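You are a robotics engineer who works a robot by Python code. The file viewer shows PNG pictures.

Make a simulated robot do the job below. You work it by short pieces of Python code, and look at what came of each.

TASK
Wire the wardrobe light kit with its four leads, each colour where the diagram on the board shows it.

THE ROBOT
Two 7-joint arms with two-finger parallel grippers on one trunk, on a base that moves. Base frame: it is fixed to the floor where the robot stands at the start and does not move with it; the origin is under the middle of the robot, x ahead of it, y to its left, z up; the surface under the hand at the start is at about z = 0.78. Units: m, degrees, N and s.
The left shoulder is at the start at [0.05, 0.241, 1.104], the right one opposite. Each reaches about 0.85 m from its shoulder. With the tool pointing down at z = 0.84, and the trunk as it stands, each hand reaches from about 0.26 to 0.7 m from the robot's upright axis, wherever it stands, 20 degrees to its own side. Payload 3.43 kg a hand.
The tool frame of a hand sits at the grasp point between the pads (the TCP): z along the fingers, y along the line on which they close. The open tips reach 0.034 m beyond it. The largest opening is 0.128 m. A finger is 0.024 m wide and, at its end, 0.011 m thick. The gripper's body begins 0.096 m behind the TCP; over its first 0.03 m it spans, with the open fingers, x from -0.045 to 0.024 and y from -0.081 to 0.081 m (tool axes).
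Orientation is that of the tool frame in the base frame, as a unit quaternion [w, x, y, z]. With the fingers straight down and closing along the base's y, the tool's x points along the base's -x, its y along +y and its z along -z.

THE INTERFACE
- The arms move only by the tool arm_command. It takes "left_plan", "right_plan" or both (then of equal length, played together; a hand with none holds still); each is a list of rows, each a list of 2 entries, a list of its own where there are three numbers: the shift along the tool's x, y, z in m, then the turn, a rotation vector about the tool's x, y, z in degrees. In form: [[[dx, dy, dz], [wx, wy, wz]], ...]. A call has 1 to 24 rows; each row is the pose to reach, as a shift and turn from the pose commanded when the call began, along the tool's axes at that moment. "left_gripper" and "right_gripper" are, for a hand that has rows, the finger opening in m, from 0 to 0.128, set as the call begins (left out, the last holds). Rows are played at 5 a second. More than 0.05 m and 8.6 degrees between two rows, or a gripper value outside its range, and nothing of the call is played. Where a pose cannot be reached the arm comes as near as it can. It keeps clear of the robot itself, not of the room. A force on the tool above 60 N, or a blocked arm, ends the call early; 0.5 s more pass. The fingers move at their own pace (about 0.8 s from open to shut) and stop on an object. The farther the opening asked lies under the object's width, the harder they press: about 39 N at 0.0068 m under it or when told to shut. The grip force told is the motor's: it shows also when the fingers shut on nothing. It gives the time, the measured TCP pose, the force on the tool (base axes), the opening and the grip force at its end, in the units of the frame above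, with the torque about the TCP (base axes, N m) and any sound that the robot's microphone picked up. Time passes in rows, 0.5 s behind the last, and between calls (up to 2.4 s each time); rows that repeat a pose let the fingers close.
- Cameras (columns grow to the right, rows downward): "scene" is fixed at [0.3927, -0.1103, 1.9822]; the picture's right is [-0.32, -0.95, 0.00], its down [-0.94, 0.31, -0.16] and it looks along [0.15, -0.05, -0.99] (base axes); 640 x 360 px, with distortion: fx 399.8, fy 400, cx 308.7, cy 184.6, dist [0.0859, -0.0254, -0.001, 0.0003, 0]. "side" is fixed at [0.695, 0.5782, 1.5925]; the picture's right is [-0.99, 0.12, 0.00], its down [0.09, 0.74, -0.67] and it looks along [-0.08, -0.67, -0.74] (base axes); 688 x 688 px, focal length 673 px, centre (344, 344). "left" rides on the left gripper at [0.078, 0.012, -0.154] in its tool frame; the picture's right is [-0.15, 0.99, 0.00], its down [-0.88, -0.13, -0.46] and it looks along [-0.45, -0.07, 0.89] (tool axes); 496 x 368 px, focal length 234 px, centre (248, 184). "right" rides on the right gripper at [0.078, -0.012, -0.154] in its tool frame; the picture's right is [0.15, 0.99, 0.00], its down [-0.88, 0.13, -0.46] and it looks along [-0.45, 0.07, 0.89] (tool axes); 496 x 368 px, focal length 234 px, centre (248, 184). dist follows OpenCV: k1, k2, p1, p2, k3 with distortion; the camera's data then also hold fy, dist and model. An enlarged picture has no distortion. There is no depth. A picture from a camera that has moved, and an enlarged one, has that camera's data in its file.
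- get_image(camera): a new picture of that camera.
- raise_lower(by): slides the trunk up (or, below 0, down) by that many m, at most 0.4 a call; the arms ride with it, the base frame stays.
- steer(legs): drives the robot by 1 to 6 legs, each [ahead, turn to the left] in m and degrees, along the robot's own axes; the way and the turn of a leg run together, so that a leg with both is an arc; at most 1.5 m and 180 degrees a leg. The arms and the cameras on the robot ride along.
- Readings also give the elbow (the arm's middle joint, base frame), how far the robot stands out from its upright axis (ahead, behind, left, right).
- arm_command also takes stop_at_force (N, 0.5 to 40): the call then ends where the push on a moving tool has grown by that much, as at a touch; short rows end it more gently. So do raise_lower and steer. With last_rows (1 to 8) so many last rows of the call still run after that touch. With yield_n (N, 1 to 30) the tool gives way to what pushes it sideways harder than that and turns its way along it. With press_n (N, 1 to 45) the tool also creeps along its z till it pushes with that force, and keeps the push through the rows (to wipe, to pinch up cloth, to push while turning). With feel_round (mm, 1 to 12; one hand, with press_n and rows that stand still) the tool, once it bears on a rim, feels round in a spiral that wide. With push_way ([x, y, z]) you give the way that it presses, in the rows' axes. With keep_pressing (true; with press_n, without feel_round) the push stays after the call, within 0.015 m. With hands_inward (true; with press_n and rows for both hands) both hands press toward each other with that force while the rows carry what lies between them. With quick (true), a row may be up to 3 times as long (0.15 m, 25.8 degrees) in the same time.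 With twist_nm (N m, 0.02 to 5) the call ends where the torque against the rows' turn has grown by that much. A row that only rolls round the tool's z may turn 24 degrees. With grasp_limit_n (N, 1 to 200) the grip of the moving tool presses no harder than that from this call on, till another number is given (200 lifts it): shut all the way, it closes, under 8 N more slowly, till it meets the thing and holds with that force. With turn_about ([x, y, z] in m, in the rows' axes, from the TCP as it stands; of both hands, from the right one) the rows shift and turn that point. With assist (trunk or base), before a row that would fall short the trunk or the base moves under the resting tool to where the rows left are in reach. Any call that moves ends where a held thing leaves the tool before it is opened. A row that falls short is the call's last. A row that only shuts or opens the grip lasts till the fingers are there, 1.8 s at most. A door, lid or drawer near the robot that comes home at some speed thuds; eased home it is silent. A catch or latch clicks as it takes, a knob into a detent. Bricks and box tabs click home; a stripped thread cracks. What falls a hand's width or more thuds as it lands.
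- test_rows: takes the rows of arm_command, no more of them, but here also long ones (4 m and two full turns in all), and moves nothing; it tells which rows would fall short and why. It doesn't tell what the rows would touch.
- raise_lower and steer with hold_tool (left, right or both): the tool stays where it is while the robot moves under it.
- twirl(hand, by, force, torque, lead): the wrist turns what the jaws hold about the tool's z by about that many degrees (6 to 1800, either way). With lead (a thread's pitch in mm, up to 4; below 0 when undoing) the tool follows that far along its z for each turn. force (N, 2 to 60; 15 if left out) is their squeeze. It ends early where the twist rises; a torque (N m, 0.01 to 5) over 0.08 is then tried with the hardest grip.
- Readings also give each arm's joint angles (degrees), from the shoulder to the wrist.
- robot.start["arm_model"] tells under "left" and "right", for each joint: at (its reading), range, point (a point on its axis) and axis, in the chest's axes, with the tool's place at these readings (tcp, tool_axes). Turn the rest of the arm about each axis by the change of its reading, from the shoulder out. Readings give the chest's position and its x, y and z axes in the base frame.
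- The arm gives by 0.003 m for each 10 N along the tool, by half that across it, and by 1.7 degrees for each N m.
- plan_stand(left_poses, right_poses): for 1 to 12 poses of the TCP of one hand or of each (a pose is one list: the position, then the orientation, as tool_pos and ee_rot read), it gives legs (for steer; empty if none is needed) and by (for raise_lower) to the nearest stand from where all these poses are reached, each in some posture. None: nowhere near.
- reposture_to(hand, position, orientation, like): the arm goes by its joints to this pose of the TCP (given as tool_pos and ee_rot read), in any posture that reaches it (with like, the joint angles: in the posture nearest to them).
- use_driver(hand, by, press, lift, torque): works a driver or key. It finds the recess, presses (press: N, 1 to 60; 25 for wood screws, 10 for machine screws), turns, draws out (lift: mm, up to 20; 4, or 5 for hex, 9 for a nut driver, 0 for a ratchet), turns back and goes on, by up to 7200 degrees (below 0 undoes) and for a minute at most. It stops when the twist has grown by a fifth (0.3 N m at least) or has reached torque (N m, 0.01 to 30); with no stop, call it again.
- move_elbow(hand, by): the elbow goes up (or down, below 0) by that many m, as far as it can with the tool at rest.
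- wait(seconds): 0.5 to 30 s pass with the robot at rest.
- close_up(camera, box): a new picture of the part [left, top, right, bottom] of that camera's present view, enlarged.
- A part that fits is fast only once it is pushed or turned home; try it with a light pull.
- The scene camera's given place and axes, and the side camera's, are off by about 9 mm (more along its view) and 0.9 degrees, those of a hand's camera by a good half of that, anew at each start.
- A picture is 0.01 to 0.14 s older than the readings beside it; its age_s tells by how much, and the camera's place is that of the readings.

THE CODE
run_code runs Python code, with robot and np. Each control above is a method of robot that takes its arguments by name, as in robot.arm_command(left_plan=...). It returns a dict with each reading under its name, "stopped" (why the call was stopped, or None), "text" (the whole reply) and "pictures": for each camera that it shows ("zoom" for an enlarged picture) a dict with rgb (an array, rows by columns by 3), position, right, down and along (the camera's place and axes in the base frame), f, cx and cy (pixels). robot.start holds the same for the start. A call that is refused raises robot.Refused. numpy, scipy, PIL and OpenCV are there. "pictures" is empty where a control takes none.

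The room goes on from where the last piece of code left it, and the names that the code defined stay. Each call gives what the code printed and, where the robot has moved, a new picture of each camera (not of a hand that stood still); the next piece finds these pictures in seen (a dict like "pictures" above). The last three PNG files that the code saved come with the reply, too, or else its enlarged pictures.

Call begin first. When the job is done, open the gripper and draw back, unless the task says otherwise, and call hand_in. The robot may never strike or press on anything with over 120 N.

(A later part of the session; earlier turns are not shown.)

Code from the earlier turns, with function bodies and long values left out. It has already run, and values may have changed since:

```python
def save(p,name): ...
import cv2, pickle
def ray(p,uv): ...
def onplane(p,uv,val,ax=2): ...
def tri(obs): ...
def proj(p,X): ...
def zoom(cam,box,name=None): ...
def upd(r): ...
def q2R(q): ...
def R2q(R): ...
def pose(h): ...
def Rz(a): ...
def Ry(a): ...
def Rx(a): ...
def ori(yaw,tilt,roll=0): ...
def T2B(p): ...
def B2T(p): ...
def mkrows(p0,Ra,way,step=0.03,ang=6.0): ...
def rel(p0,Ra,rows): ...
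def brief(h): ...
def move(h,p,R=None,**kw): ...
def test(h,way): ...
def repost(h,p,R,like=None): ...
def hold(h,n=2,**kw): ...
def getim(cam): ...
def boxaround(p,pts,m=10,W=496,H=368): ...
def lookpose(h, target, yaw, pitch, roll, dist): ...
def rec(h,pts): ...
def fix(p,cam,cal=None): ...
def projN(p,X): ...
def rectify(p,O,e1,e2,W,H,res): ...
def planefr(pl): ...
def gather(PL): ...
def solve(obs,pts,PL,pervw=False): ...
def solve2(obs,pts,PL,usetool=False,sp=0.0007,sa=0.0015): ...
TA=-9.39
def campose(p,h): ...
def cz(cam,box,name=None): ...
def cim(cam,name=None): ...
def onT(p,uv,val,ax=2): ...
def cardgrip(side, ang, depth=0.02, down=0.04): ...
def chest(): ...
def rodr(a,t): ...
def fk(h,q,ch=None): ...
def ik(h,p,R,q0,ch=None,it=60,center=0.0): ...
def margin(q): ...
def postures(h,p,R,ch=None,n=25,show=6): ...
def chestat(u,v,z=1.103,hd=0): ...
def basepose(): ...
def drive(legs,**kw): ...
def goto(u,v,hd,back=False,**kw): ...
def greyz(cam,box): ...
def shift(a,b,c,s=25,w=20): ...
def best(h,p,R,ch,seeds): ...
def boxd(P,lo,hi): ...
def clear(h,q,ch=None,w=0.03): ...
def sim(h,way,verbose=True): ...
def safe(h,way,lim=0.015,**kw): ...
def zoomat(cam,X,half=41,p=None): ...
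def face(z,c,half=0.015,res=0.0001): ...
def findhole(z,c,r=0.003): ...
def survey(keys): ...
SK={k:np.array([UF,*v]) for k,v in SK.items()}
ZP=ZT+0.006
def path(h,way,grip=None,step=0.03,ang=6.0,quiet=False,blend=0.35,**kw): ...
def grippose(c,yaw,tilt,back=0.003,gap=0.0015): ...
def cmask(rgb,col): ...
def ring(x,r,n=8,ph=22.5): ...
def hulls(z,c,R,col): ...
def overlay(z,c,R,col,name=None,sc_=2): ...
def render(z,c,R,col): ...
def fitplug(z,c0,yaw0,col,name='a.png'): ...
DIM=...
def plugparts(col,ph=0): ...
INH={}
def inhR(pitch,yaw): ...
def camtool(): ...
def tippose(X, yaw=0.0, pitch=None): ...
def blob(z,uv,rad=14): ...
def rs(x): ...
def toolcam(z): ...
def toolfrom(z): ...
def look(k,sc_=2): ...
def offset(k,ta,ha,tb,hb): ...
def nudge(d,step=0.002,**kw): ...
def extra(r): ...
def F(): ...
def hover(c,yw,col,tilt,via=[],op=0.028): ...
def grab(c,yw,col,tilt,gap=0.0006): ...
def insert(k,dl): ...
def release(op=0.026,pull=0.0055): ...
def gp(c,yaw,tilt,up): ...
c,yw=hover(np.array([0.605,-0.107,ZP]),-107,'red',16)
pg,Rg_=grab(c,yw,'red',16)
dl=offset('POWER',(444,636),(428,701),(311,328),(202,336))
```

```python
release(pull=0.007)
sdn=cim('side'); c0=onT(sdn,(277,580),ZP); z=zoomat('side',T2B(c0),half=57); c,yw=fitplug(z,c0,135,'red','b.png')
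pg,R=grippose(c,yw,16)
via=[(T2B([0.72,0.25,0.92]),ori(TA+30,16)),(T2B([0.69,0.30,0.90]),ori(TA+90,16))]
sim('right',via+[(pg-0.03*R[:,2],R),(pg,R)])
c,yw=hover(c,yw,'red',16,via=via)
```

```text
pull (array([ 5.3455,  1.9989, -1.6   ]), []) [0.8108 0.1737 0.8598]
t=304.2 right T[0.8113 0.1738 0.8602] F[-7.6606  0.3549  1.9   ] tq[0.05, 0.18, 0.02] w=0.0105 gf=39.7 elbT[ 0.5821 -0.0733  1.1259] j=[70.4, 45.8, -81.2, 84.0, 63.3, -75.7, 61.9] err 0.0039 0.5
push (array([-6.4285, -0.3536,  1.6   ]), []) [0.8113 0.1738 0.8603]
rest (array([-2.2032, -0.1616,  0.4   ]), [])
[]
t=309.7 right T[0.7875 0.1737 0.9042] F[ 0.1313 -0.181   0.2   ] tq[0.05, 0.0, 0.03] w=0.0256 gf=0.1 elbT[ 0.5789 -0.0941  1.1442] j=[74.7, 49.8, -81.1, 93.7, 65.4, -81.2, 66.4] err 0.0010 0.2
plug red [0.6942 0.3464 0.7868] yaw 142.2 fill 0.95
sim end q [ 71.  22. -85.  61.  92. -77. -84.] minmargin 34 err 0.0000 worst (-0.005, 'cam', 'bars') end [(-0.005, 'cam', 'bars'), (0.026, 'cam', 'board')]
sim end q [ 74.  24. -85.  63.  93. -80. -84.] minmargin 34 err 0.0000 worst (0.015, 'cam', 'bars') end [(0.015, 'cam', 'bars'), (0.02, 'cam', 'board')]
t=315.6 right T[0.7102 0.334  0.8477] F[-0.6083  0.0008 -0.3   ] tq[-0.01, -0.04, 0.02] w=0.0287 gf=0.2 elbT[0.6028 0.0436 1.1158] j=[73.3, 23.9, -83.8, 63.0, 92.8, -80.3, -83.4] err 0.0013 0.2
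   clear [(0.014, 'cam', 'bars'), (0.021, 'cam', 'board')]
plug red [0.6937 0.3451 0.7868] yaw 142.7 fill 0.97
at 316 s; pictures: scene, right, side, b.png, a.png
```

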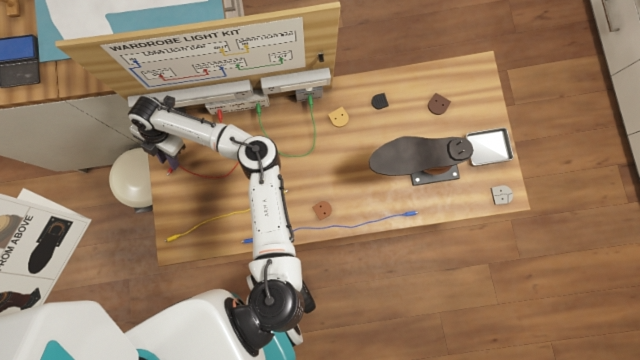

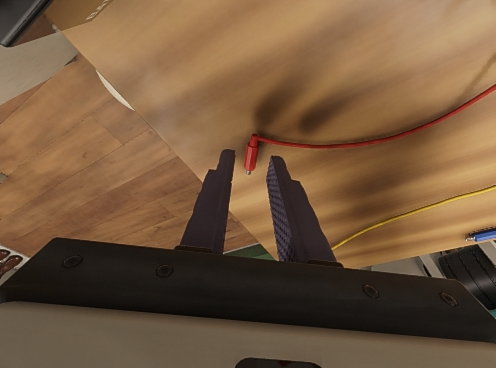

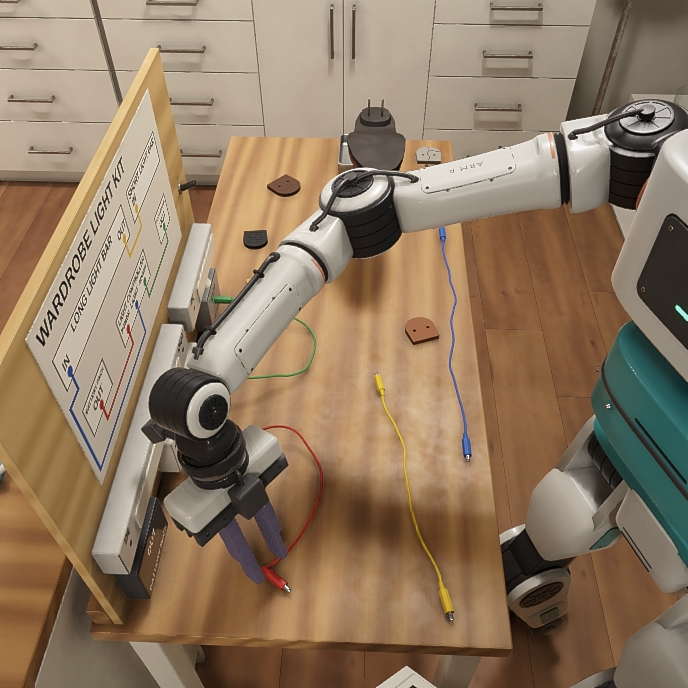

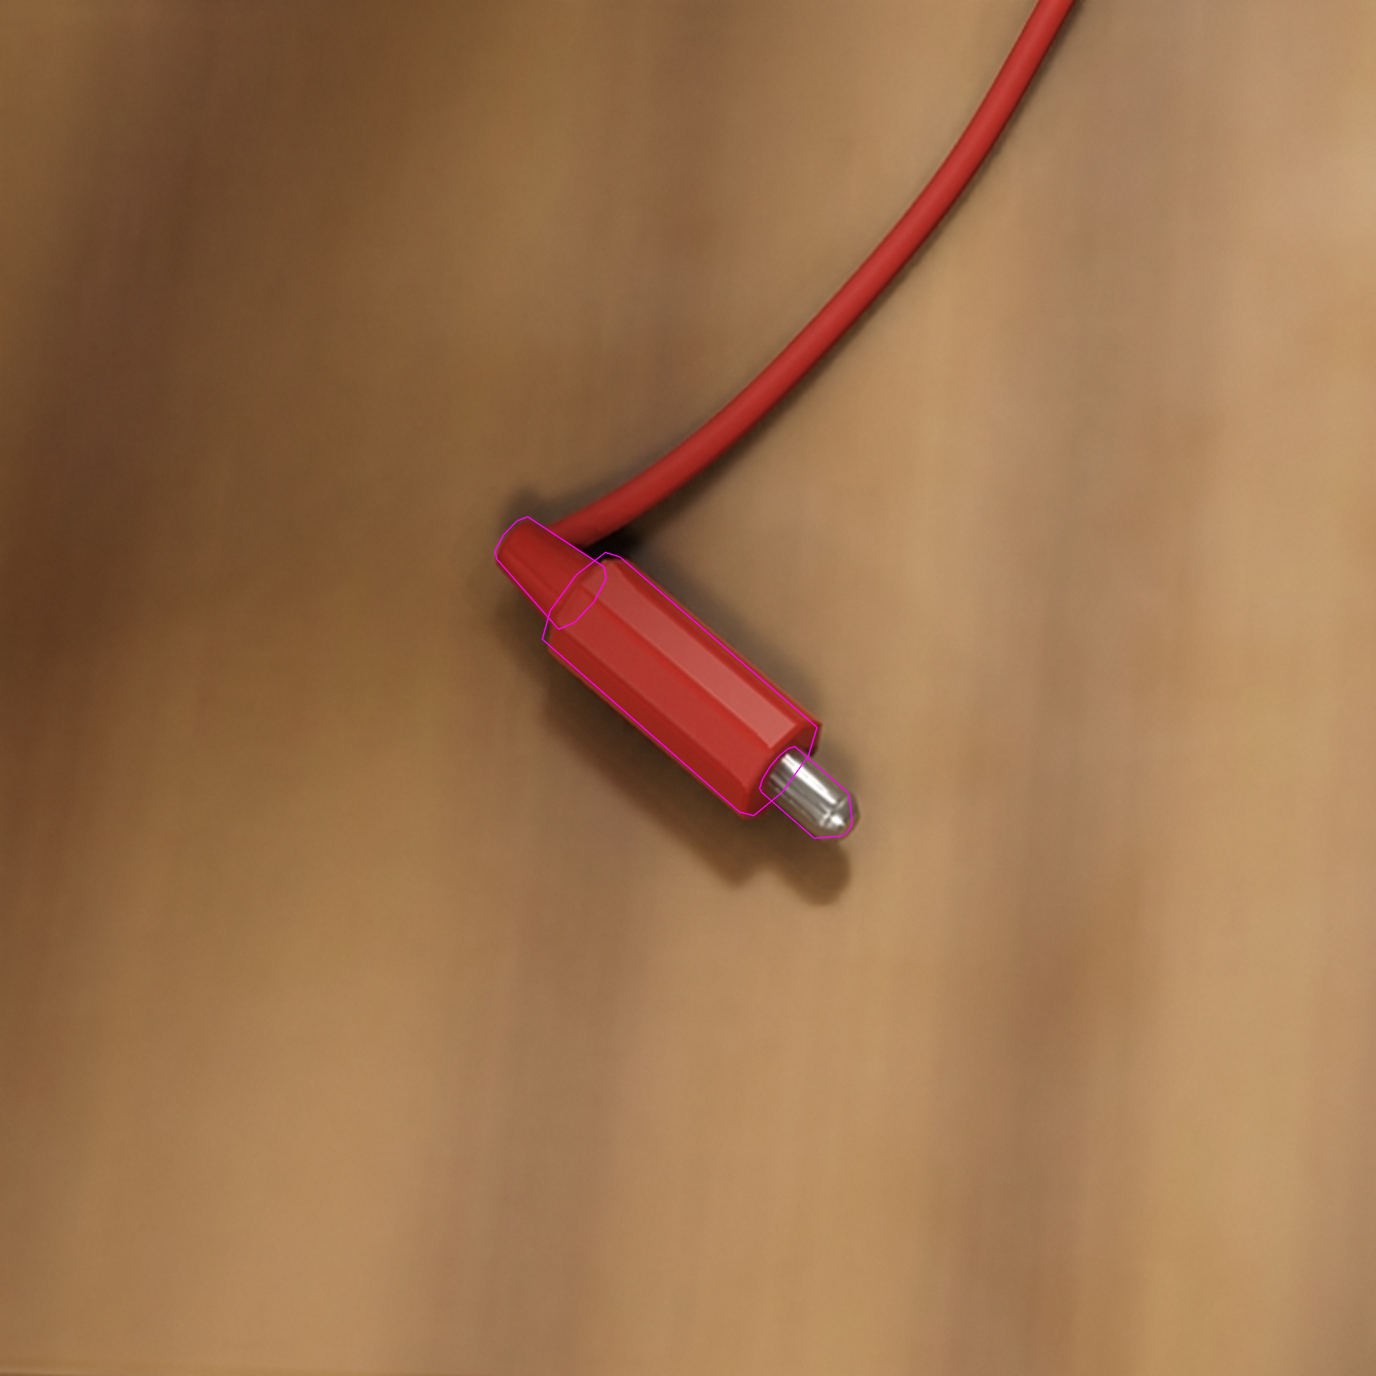

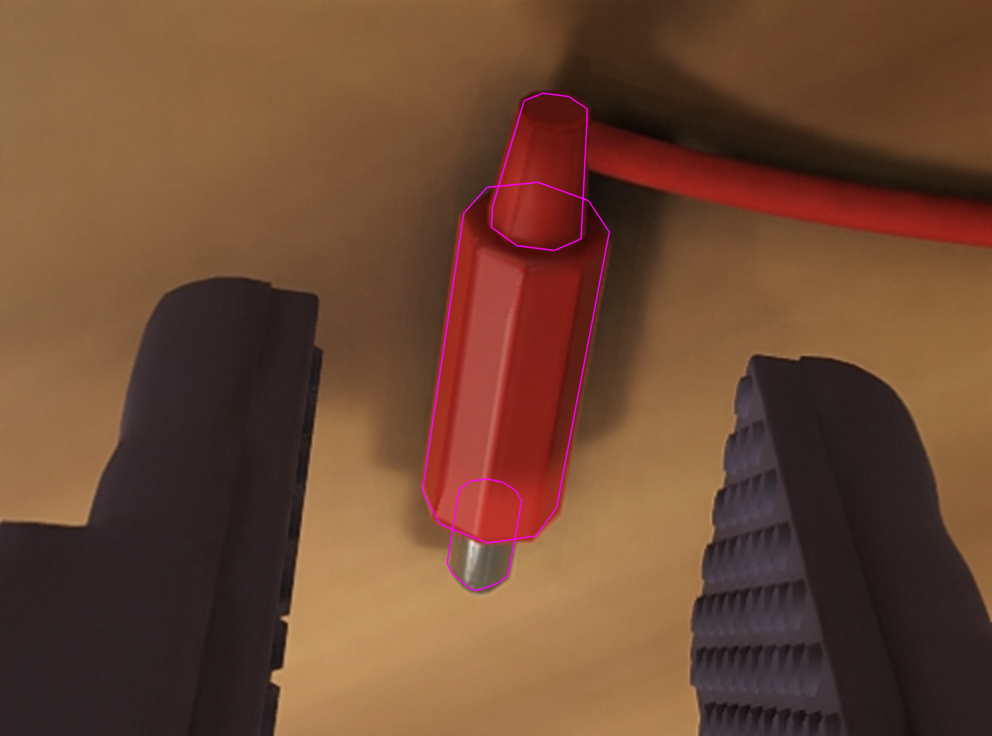

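```python
def grab(c,yw,col,tilt,gap=0.0006,gy=None):
    gy=yw if gy is None else gy
    pg,R=grippose(c,gy,tilt,back=0.003,gap=gap)
    w,e=sim('right',[(pg,R)]); assert w[0]>0.012
    r=move('right',pg-0.008*R[:,2],R,step=0.01,quiet=True)
    r=move('right',pg,R,step=0.002,stop_at_force=4)
    hold('right',2)
    z=cz('right',[210,130,292,191]); c2,yw2=fitplug(z,c,yw,col,'c.png'); p,Rm=toolfrom(z)
    cl=Rm.T@(T2B(c2)-p); print('in hand before closing',cl); cl[1]=0.0012
    r=hold('right',5,right_gripper=0.0); print(brief('right'))
    INH.update(c=cl,pitch=tilt,yaw=0.,col=col)
    return pg,R
pg,R=grippose(c,124,16); safe('right',[(pg-0.03*R[:,2],R)],lim=0.01,grip=0.032)
pg,Rg_=grab(c,yw,'red',16,gy=124)
safe('right',[(pg+T2B([-0.005,0,0.04]),Rg_),tippose([0.71,0.35,0.84],70),tippose([0.78,0.34,0.835],15),tippose(SK['battOUT']-[0.025,0,0])],step=0.02,ang=5)
move('right',*tippose(SK['battOUT']+[-0.007,0.0,0.0]),step=0.005); hold('right',2)
look('battOUT')
```

```text
sim end q [ 72.  29. -84.  73.  90. -75. -62.] minmargin 36 err 0.0000 worst (0.019, 'cam', 'bars') end [(0.029, 'body', 'bars'), (0.032, 'cam', 'bars')]
t=317.3 right T[0.7075 0.3287 0.8482] F[-0.6588 -0.9198  0.    ] tq[0.03, 0.01, 0.02] w=0.0327 gf=0.0 elbT[0.5971 0.0122 1.1173] j=[72.1, 29.3, -84.0, 72.5, 89.9, -74.6, -61.4] err 0.0018 0.3
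   clear [(0.029, 'body', 'bars'), (0.034, 'cam', 'bars')]
sim end q [ 69.  27. -85.  70.  89. -72. -63.] minmargin 42 err 0.0000 worst (0.022, 'cam', 'bars') end [(0.022, 'cam', 'bars'), (0.029, 'body', 'bars')]
t=319.3 right T[0.7018 0.3348 0.8181] F[-0.2144 -0.5422 -0.7   ] tq[0.01, 0.0, 0.0] w=0.0327 gf=0.1 elbT[0.595  0.0224 1.1048] j=[69.2, 27.3, -84.6, 70.0, 88.2, -71.9, -62.2] err 0.0010 0.3
plug red [0.6942 0.3453 0.7868] yaw 142.6 fill 0.96
in hand before closing [-0.0051  0.0012  0.0337]
t=321.5 right T[0.7018 0.3352 0.8179] F[ 0.8545 -0.2641  0.4   ] tq[0.03, 0.03, -0.04] w=0.0105 gf=38.5 elbT[0.5973 0.0203 1.0996] j=[69.1, 27.4, -84.5, 70.1, 88.2, -71.6, -62.3]
sim end q [ 72.  22. -82.  72.  59. -81.  73.] minmargin 34 err 0.0000 worst (0.033, 'cam', 'bars') end [(0.045, 'body', 'bars'), (0.072, 'body', 'board')]
t=328.3 right T[0.7761 0.3298 0.8628] F[ 0.3449 -0.247   0.5   ] tq[0.0, 0.02, 0.0] w=0.0104 gf=38.9 elbT[0.5988 0.0516 1.1147] j=[71.9, 22.0, -81.5, 72.5, 58.4, -81.6, 73.3] err 0.0011 0.3
   clear [(0.044, 'body', 'bars'), (0.072, 'body', 'board')]
t=329.4 right T[0.7946 0.3318 0.8618] F[-0.1966  0.5756 -0.5   ] tq[-0.03, 0.02, 0.02] w=0.0104 gf=38.8 elbT[0.6008 0.0598 1.123 ] j=[73.4, 20.6, -82.6, 67.2, 60.3, -79.6, 70.1] err 0.0016 0.3
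model tip - socket (mm) [-9.4  0.9 -0.6] axis [ 1.      0.0002 -0.0046]
tip px a [444. 614.] b [279. 331.]
at 330 s; pictures: scene, right, side, c.png, a.png, b.png
```

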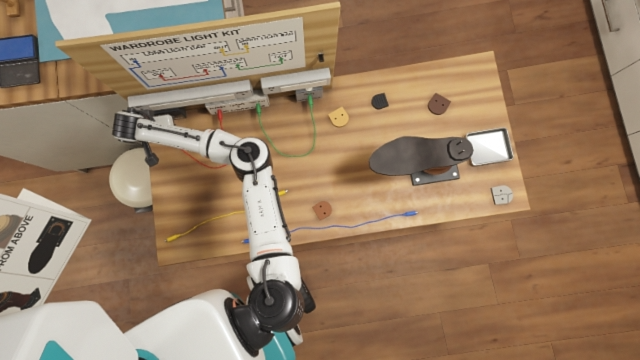

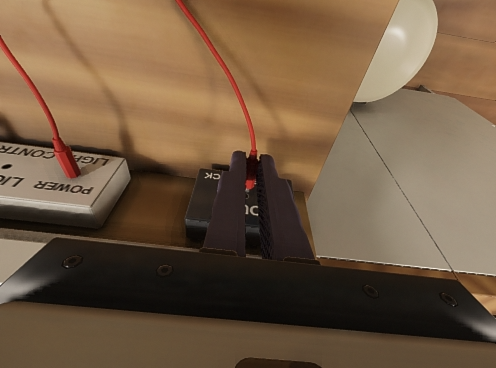

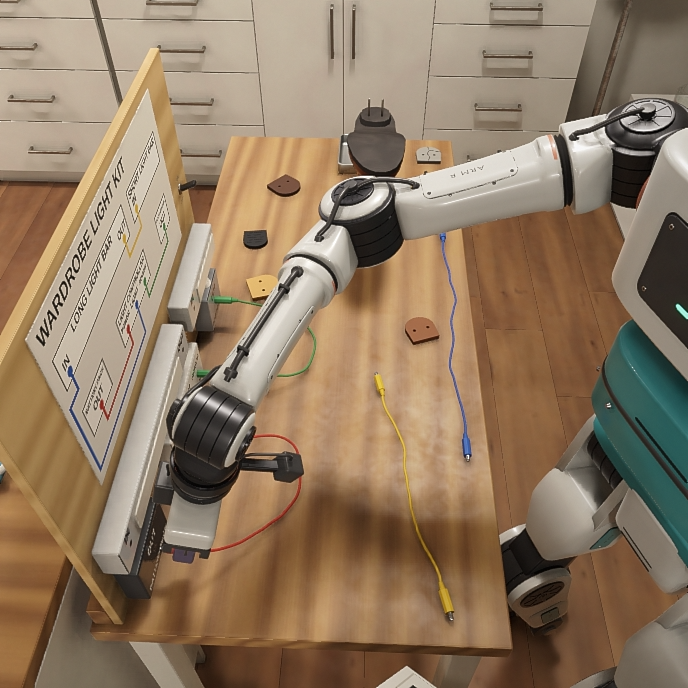

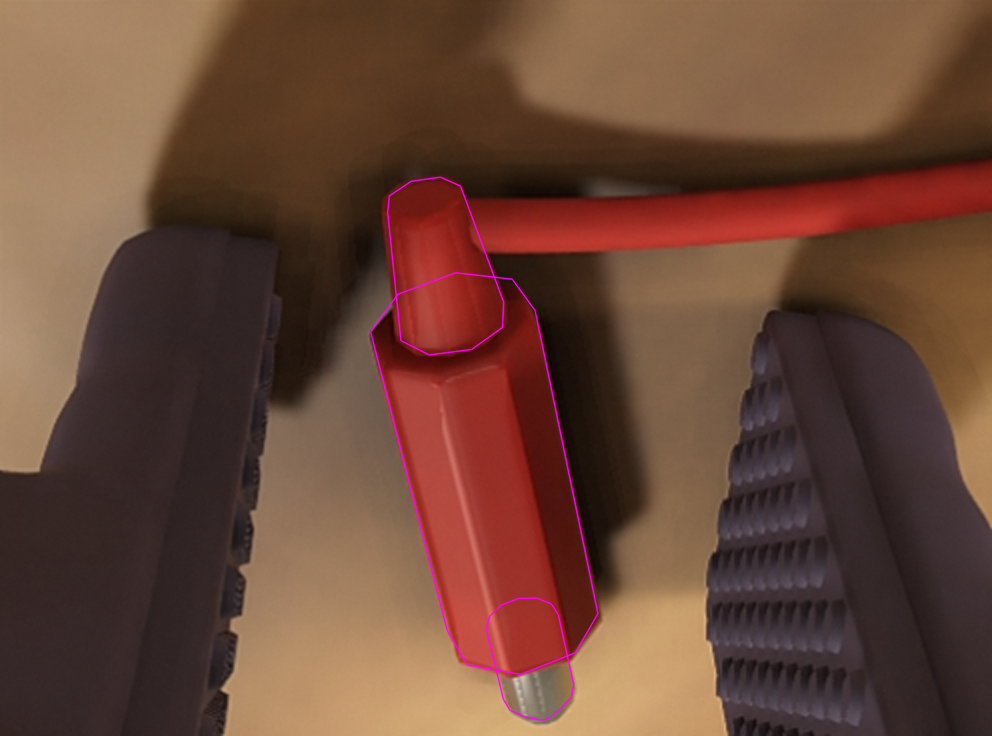

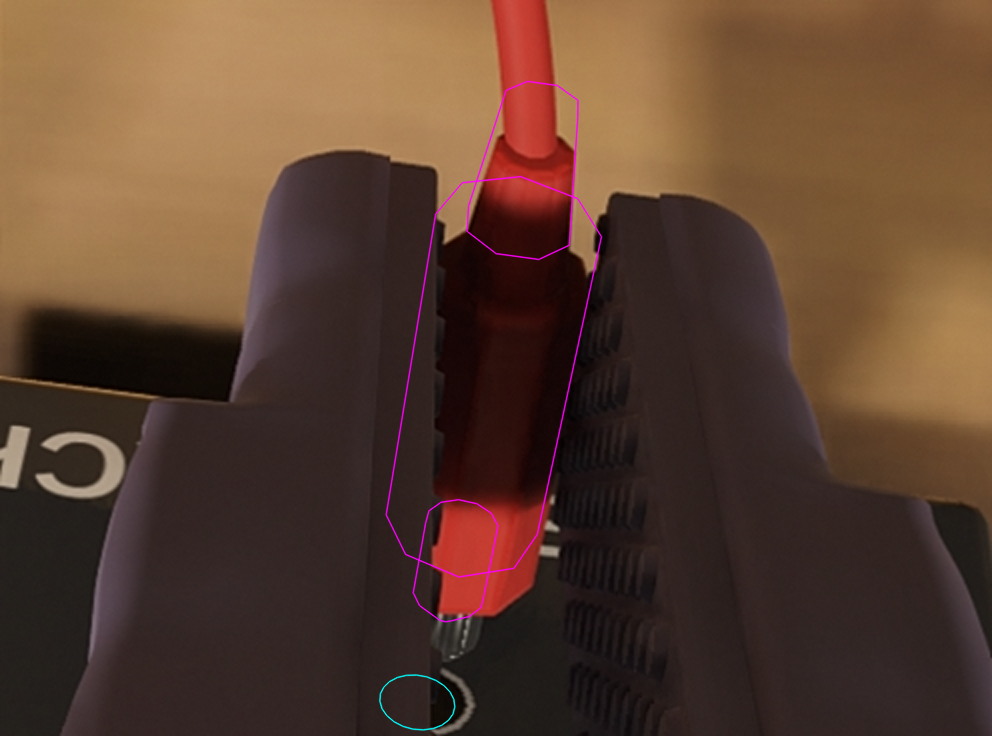

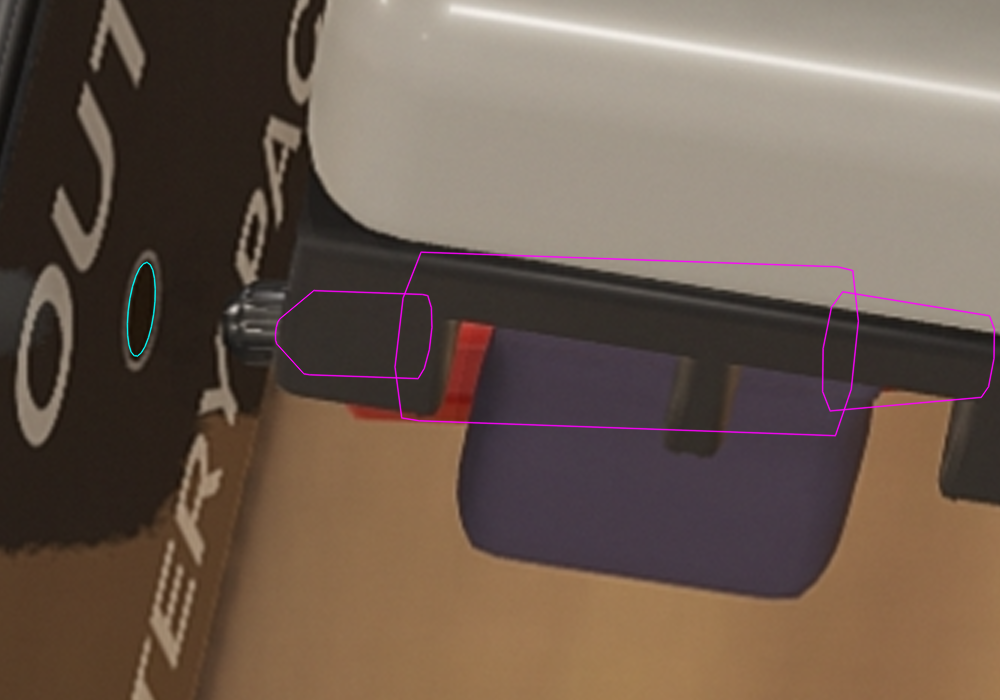

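```python
dl=offset('battOUT',(441,655),(428,703),(221,322),(141,310))
print(insert('battOUT',dl)); look('battOUT')
```

```text
tip - hole (mm) [-5.38  0.42 -0.32] res px [ 1.1 -0.9 -0.6 -1. ]
entry None [-5.9033 -1.0776  0.1   ] [] advance 0.006116156241522175
False
model tip - socket (mm) [-0.  -0.2 -0.1] axis [ 0.9999 -0.0014 -0.0112]
tip px a [444. 614.] b [287. 325.]
at 334 s; pictures: scene, right, side, a.png, b.png
```

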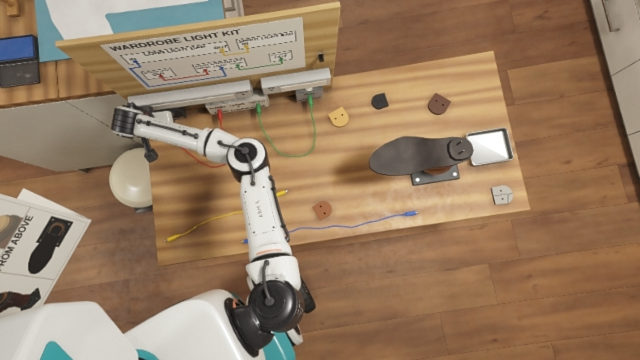

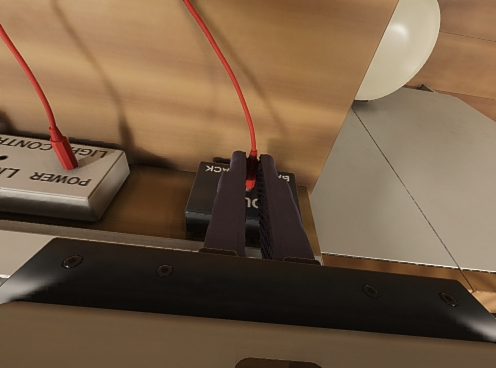

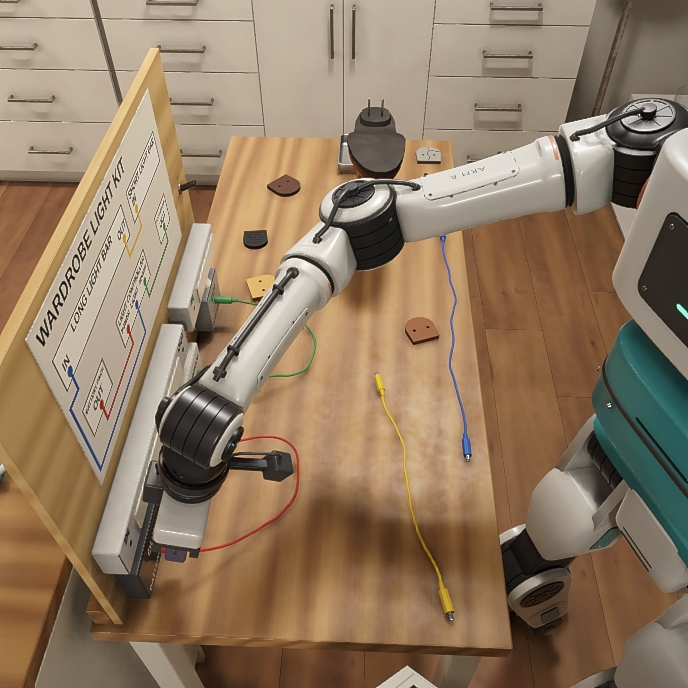

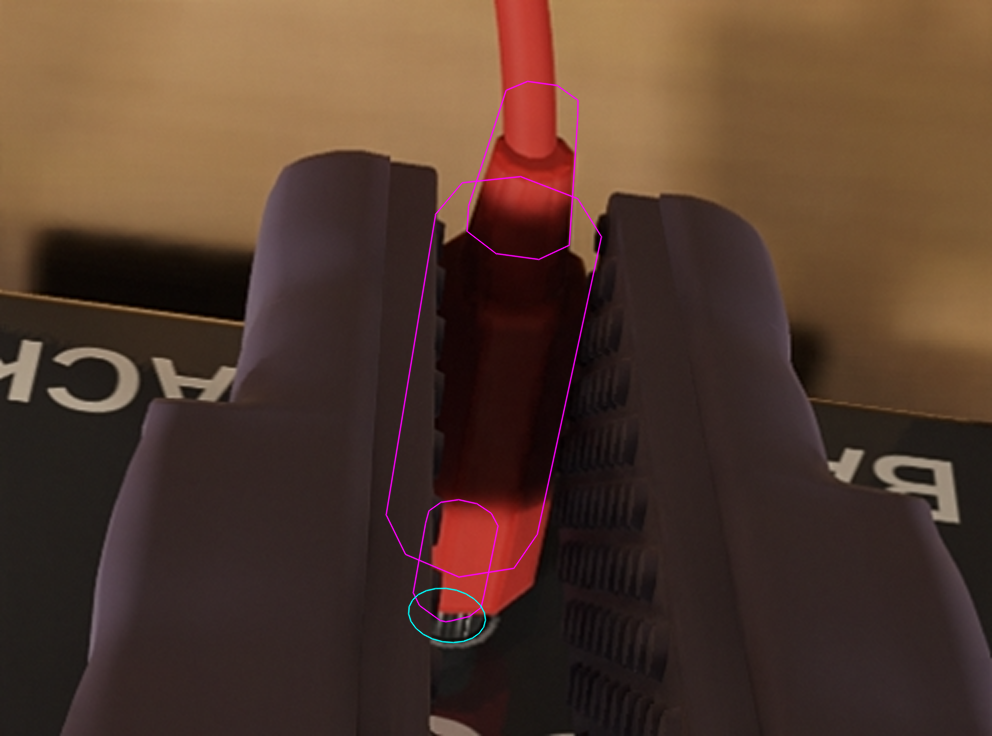

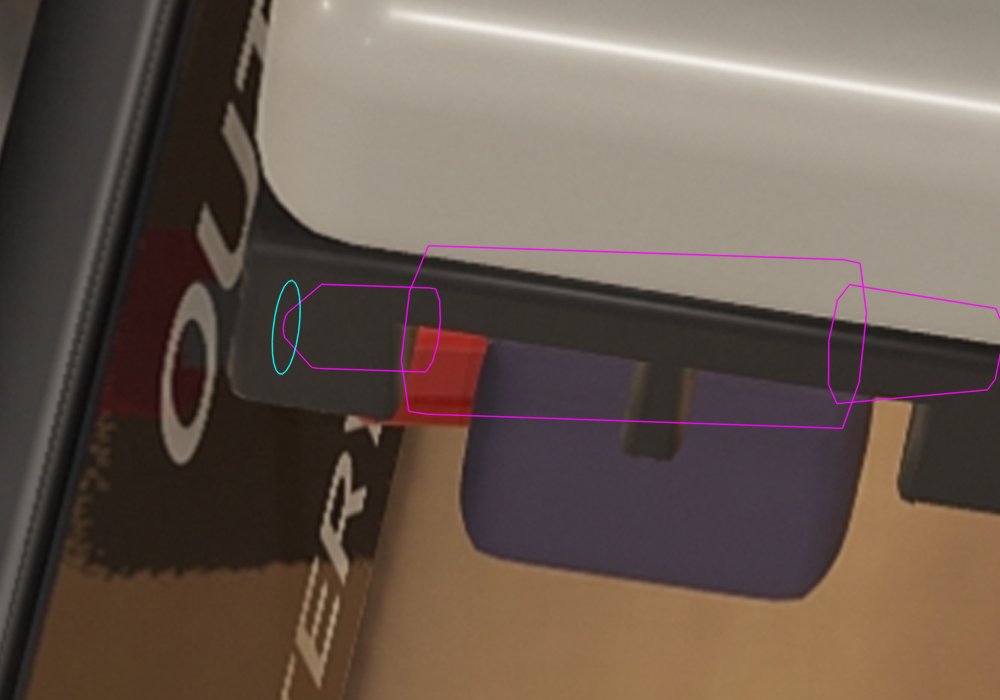

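```python
u0=B2T(pose('right')[0])[0]
r=nudge([0.0085,0,0],step=0.001,stop_at_force=12); print(extra(r),F(),B2T(pose('right')[0])[0]-u0)
look('battOUT')
```

```text
!! heard: snap
t=336.2 right T[0.8094 0.331  0.8623] F[-11.1323  -1.9423   0.8   ] tq[-0.03, 0.27, -0.08] w=0.0104 gf=39.0 elbT[0.6019 0.0715 1.1186] j=[73.8, 18.8, -81.8, 61.3, 61.3, -78.7, 66.0] err 0.0053 0.7
['heard: snap'] (array([-10.7539,  -1.7784,   0.4   ]), []) 0.005524963653095183
model tip - socket (mm) [ 6.2  0.5 -0.3] axis [ 0.9999  0.     -0.0128]
tip px a [444. 614.] b [283. 332.]
at 337 s; pictures: scene, right, side, a.png, b.png
```

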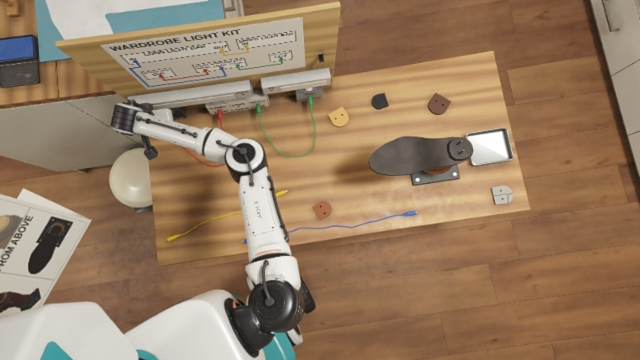

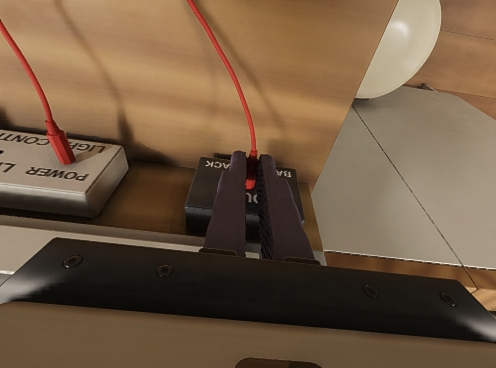

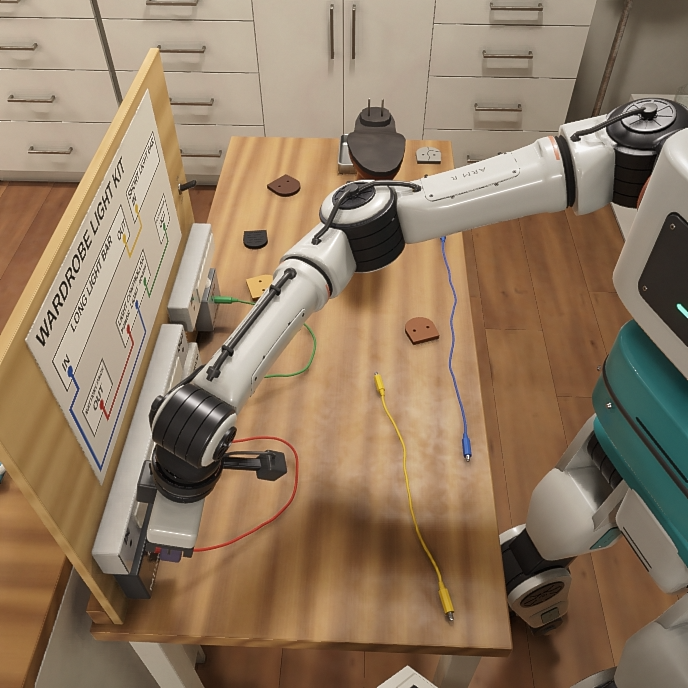

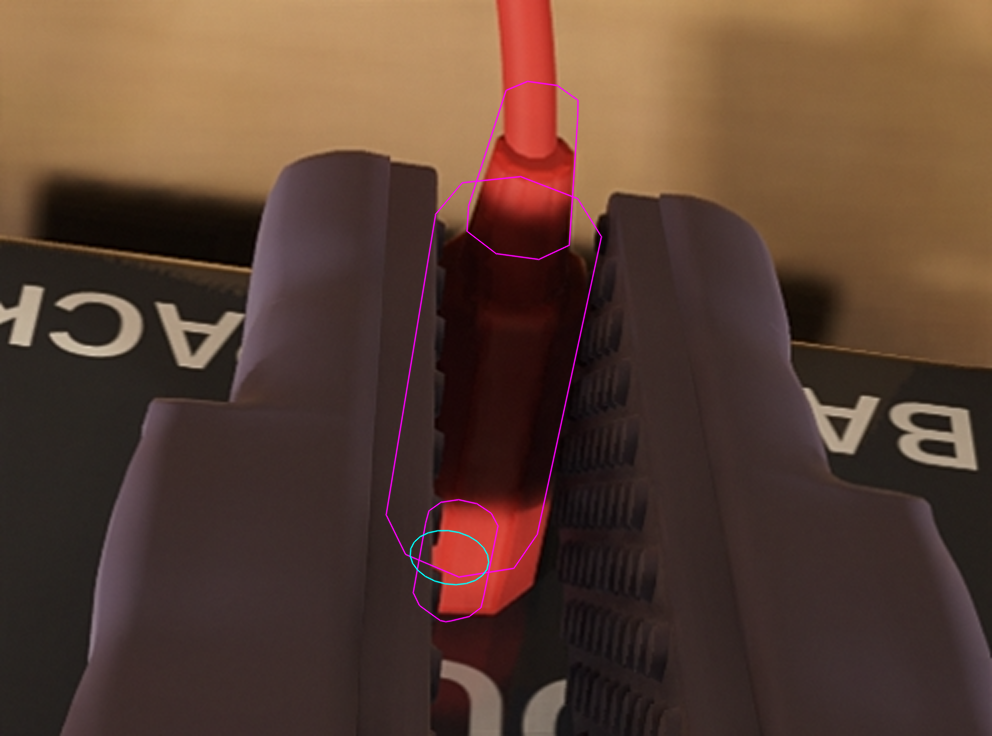

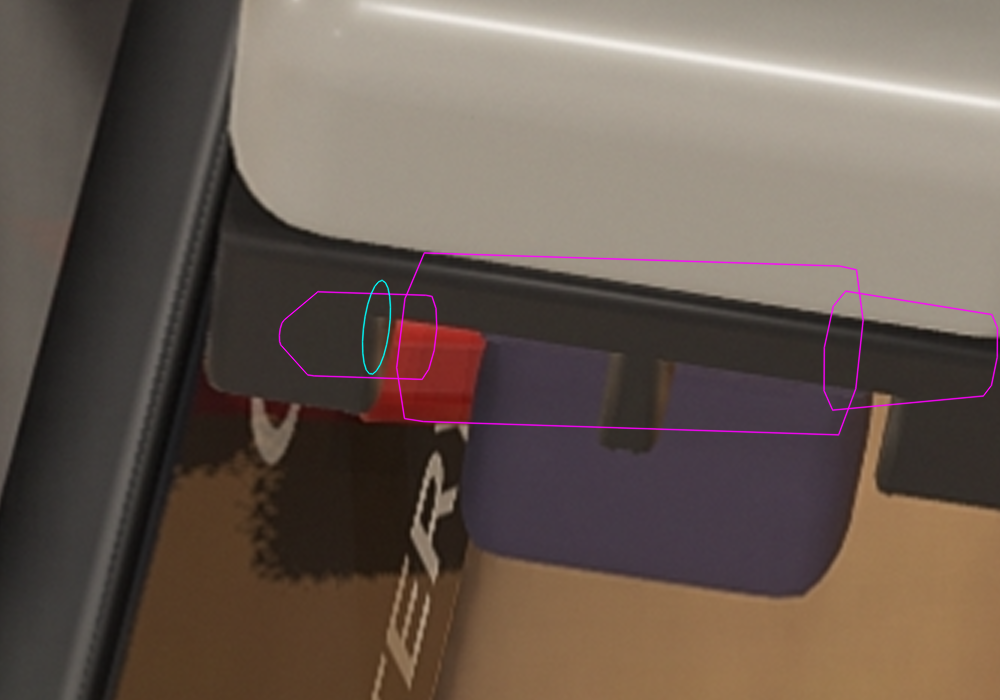

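```python
release(pull=0.0068)
save(zoomat('side',T2B([0.80,0.26,0.83]),half=100),'c.png')
z=zoomat('side',T2B([0.569,0.027,ZP]),half=57); c,yw=fitplug(z,[0.569,0.027],-80,'yellow','b.png')
via=[(T2B([0.70,0.25,0.93]),ori(TA-10,16)),(T2B([0.60,0.08,0.90]),ori(TA-60,16))]
c,yw=hover(c,yw,'yellow',16,via=via)
```

```text
pull (array([ 3.1082,  0.8181, -2.3   ]), []) [0.8089 0.3309 0.8618]
t=340.9 right T[0.8093 0.3309 0.8622] F[-7.7615 -1.4862  0.8   ] tq[0.01, 0.21, -0.03] w=0.0104 gf=38.8 elbT[0.6012 0.0704 1.1193] j=[73.6, 19.0, -81.6, 61.8, 60.9, -78.7, 66.2] err 0.0045 0.5
push (array([-7.9588, -1.5189,  0.1   ]), []) [0.8094 0.3309 0.8622]
rest (array([-3.6015, -0.8996, -0.9   ]), [])
[]
t=346.8 right T[0.7873 0.3299 0.9043] F[-0.7396  0.1818  0.4   ] tq[-0.03, 0.02, -0.03] w=0.0254 gf=0.1 elbT[0.6045 0.0531 1.1341] j=[76.2, 22.4, -79.9, 72.7, 61.2, -85.5, 71.6] err 0.0016 0.3
plug yellow [0.5686 0.0311 0.7868] yaw -76.1 fill 0.86
sim end q [ 53.  68. -78. 132.  60. -98. 163.] minmargin 9 err 0.0000 worst (0.054, 'upper', 'boot') end [(0.054, 'upper', 'boot'), (0.059, 'fore', 'boot')]
t=350.7 right T[0.5646 0.0513 0.846 ] F[-0.3605  0.954  -0.3   ] tq[-0.02, 0.0, -0.04] w=0.0285 gf=0.0 elbT[ 0.5099 -0.1795  1.1248] j=[54.8, 68.3, -79.6, 131.8, 60.7, -96.8, 162.1] err 0.0023 0.3
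   clear [(0.056, 'upper', 'boot'), (0.061, 'fore', 'boot')]
plug yellow [0.5705 0.0313 0.7868] yaw -77.0 fill 0.61
at 351 s; pictures: scene, right, side, c.png, b.png, a.png
```

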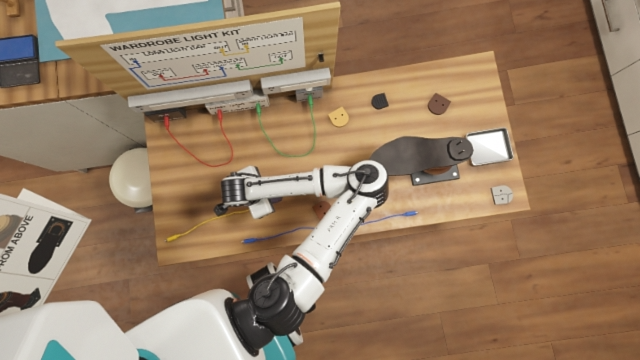

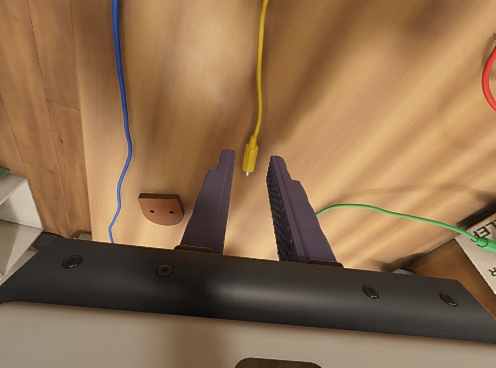

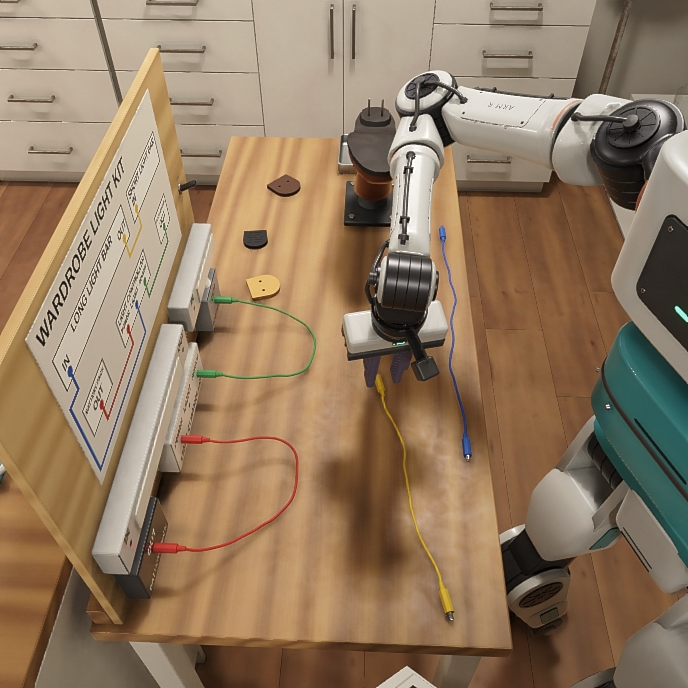

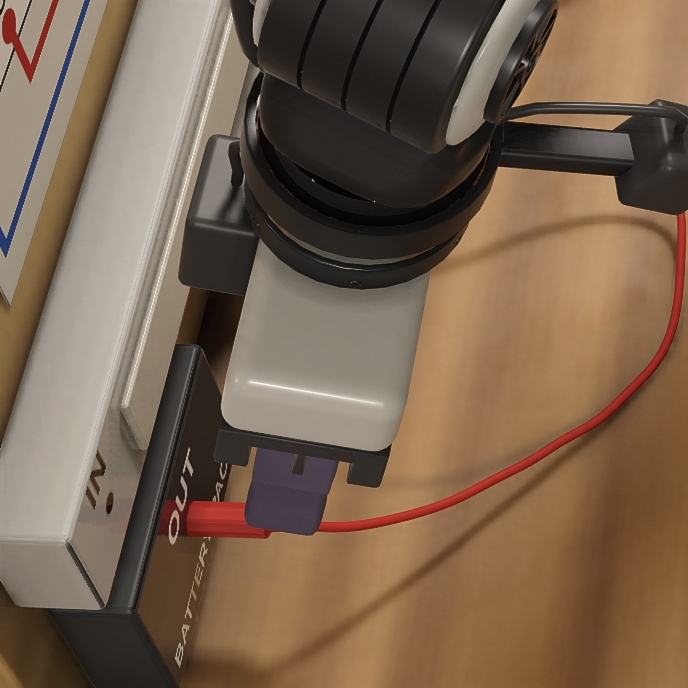

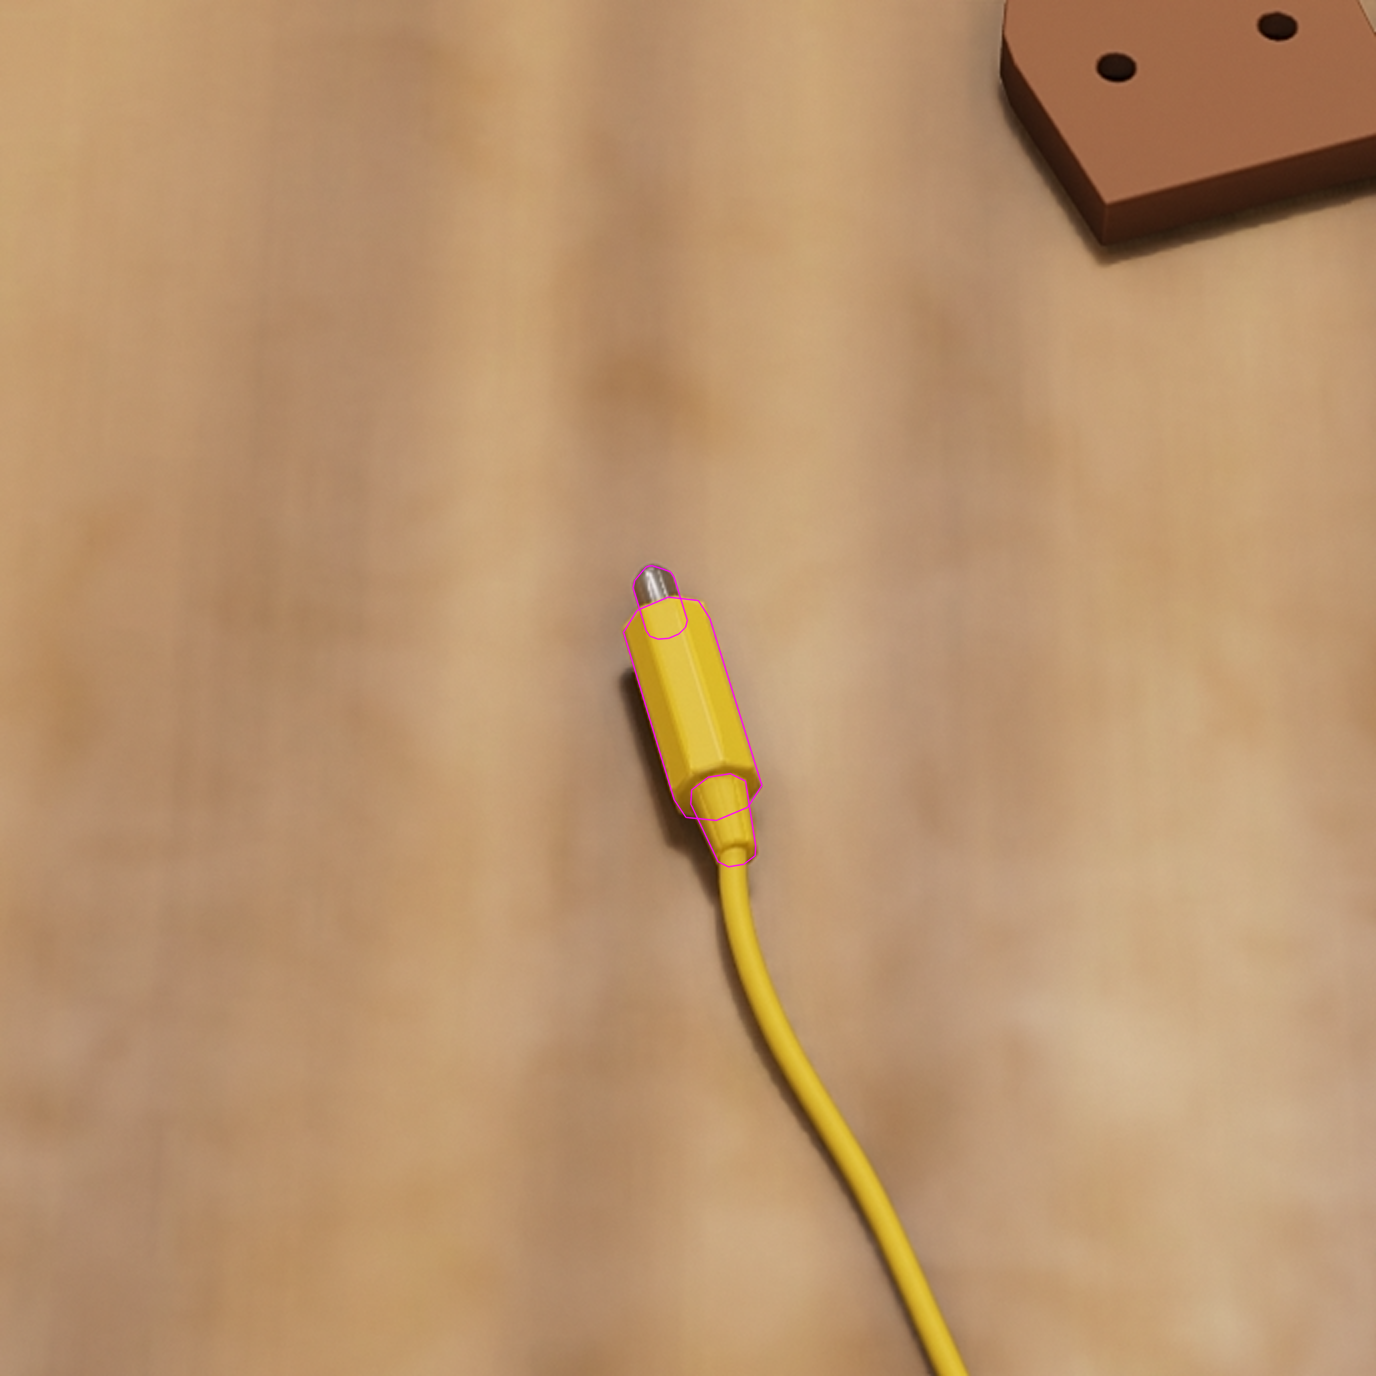

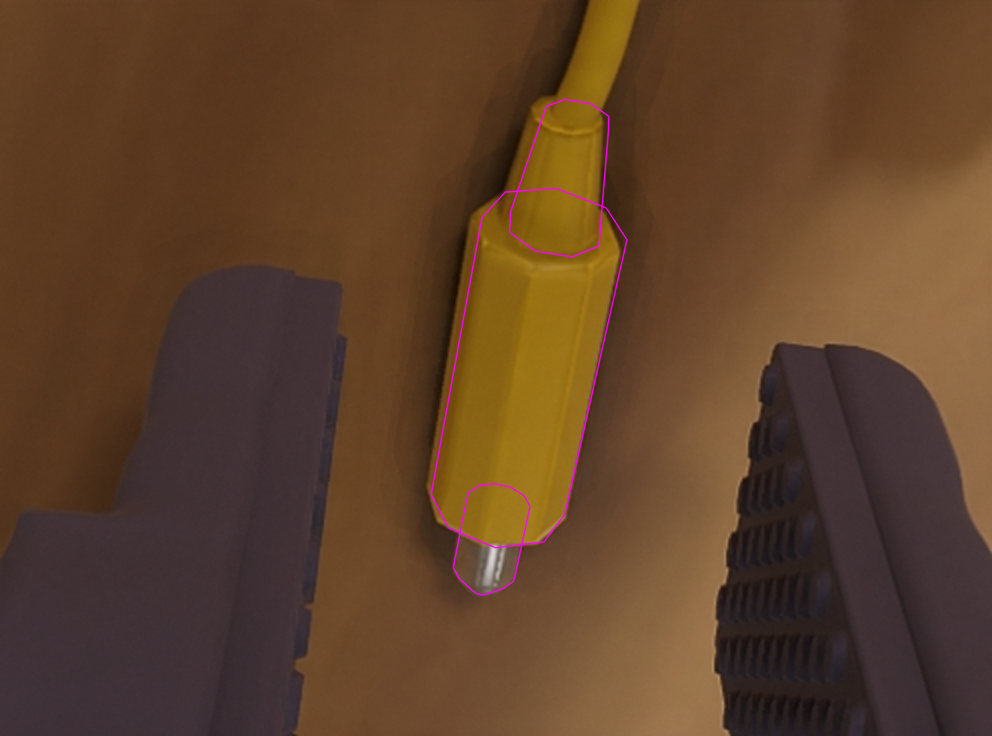

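```python
_cm=cmask
def cmask(rgb,col):
    if col!='yellow': return _cm(rgb,col)
    hsv=cv2.cvtColor(np.asarray(rgb).astype(np.uint8),cv2.COLOR_RGB2HSV).astype(int); H_,S_=hsv[...,0],hsv[...,1]
    return ((H_>20)&(H_<34)&(S_>165))|((H_>16)&(H_<34)&(S_>200))
pg,Rg_=grab(c,-76,'yellow',16)
safe('right',[(pg+T2B([0,0.0,0.05]),Rg_),tippose([0.66,0.02,0.90],-45),tippose([0.77,0.01,0.92],-10),tippose(SK['shortIN']-[0.025,0,0])],step=0.02,ang=5)
move('right',*tippose(SK['shortIN']+[-0.006,0.0,0.0]),step=0.005); hold('right',2)
look('shortIN')
```

```text
sim end q [ 52.  68. -82. 129.  56. -93. 161.] minmargin 11 err 0.0000 worst (0.05, 'upper', 'boot') end [(0.05, 'upper', 'boot'), (0.055, 'fore', 'boot')]
t=353.4 right T[0.5663 0.0437 0.818 ] F[0.1484 0.3286 0.4   ] tq[-0.01, 0.02, 0.01] w=0.0285 gf=0.0 elbT[ 0.5057 -0.181   1.1174] j=[51.4, 68.2, -81.6, 129.2, 55.8, -92.9, 161.3] err 0.0009 0.3
plug yellow [0.5704 0.0317 0.7868] yaw -76.5 fill 0.95
in hand before closing [-0.0061  0.0013  0.0345]
t=355.5 right T[0.5662 0.0439 0.8181] F[ 0.0987  0.0163 -0.1   ] tq[-0.02, 0.02, 0.01] w=0.0105 gf=39.2 elbT[ 0.5067 -0.1839  1.1167] j=[51.4, 68.2, -81.6, 129.2, 55.9, -92.9, 161.3]
sim end q [ 70.  77. -71. 103.  73. -80.  49.] minmargin 10 err 0.0000 worst (0.058, 'upper', 'boot') end [(0.059, 'body', 'switch'), (0.073, 'body', 'board')]
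t=360.2 right T[0.7757 0.0061 0.9475] F[-0.4762  0.428  -0.3   ] tq[-0.03, -0.04, 0.01] w=0.0106 gf=38.4 elbT[ 0.5003 -0.2032  1.1676] j=[68.7, 76.1, -69.5, 103.2, 73.0, -80.3, 48.8] err 0.0010 0.2
   clear [(0.06, 'body', 'switch'), (0.072, 'body', 'board')]
t=361.3 right T[0.7948 0.0059 0.9488] F[0.  0.  0.3] tq[0.04, 0.01, -0.01] w=0.0106 gf=38.9 elbT[ 0.506  -0.1937  1.1699] j=[69.2, 73.6, -69.1, 98.4, 72.8, -80.7, 46.4] err 0.0012 0.2
model tip - socket (mm) [-7.9 -0.2  0.2] axis [1.     0.0007 0.0011]
tip px a [443. 620.] b [299. 334.]
at 362 s; pictures: scene, right, side, c.png, a.png, b.png
```

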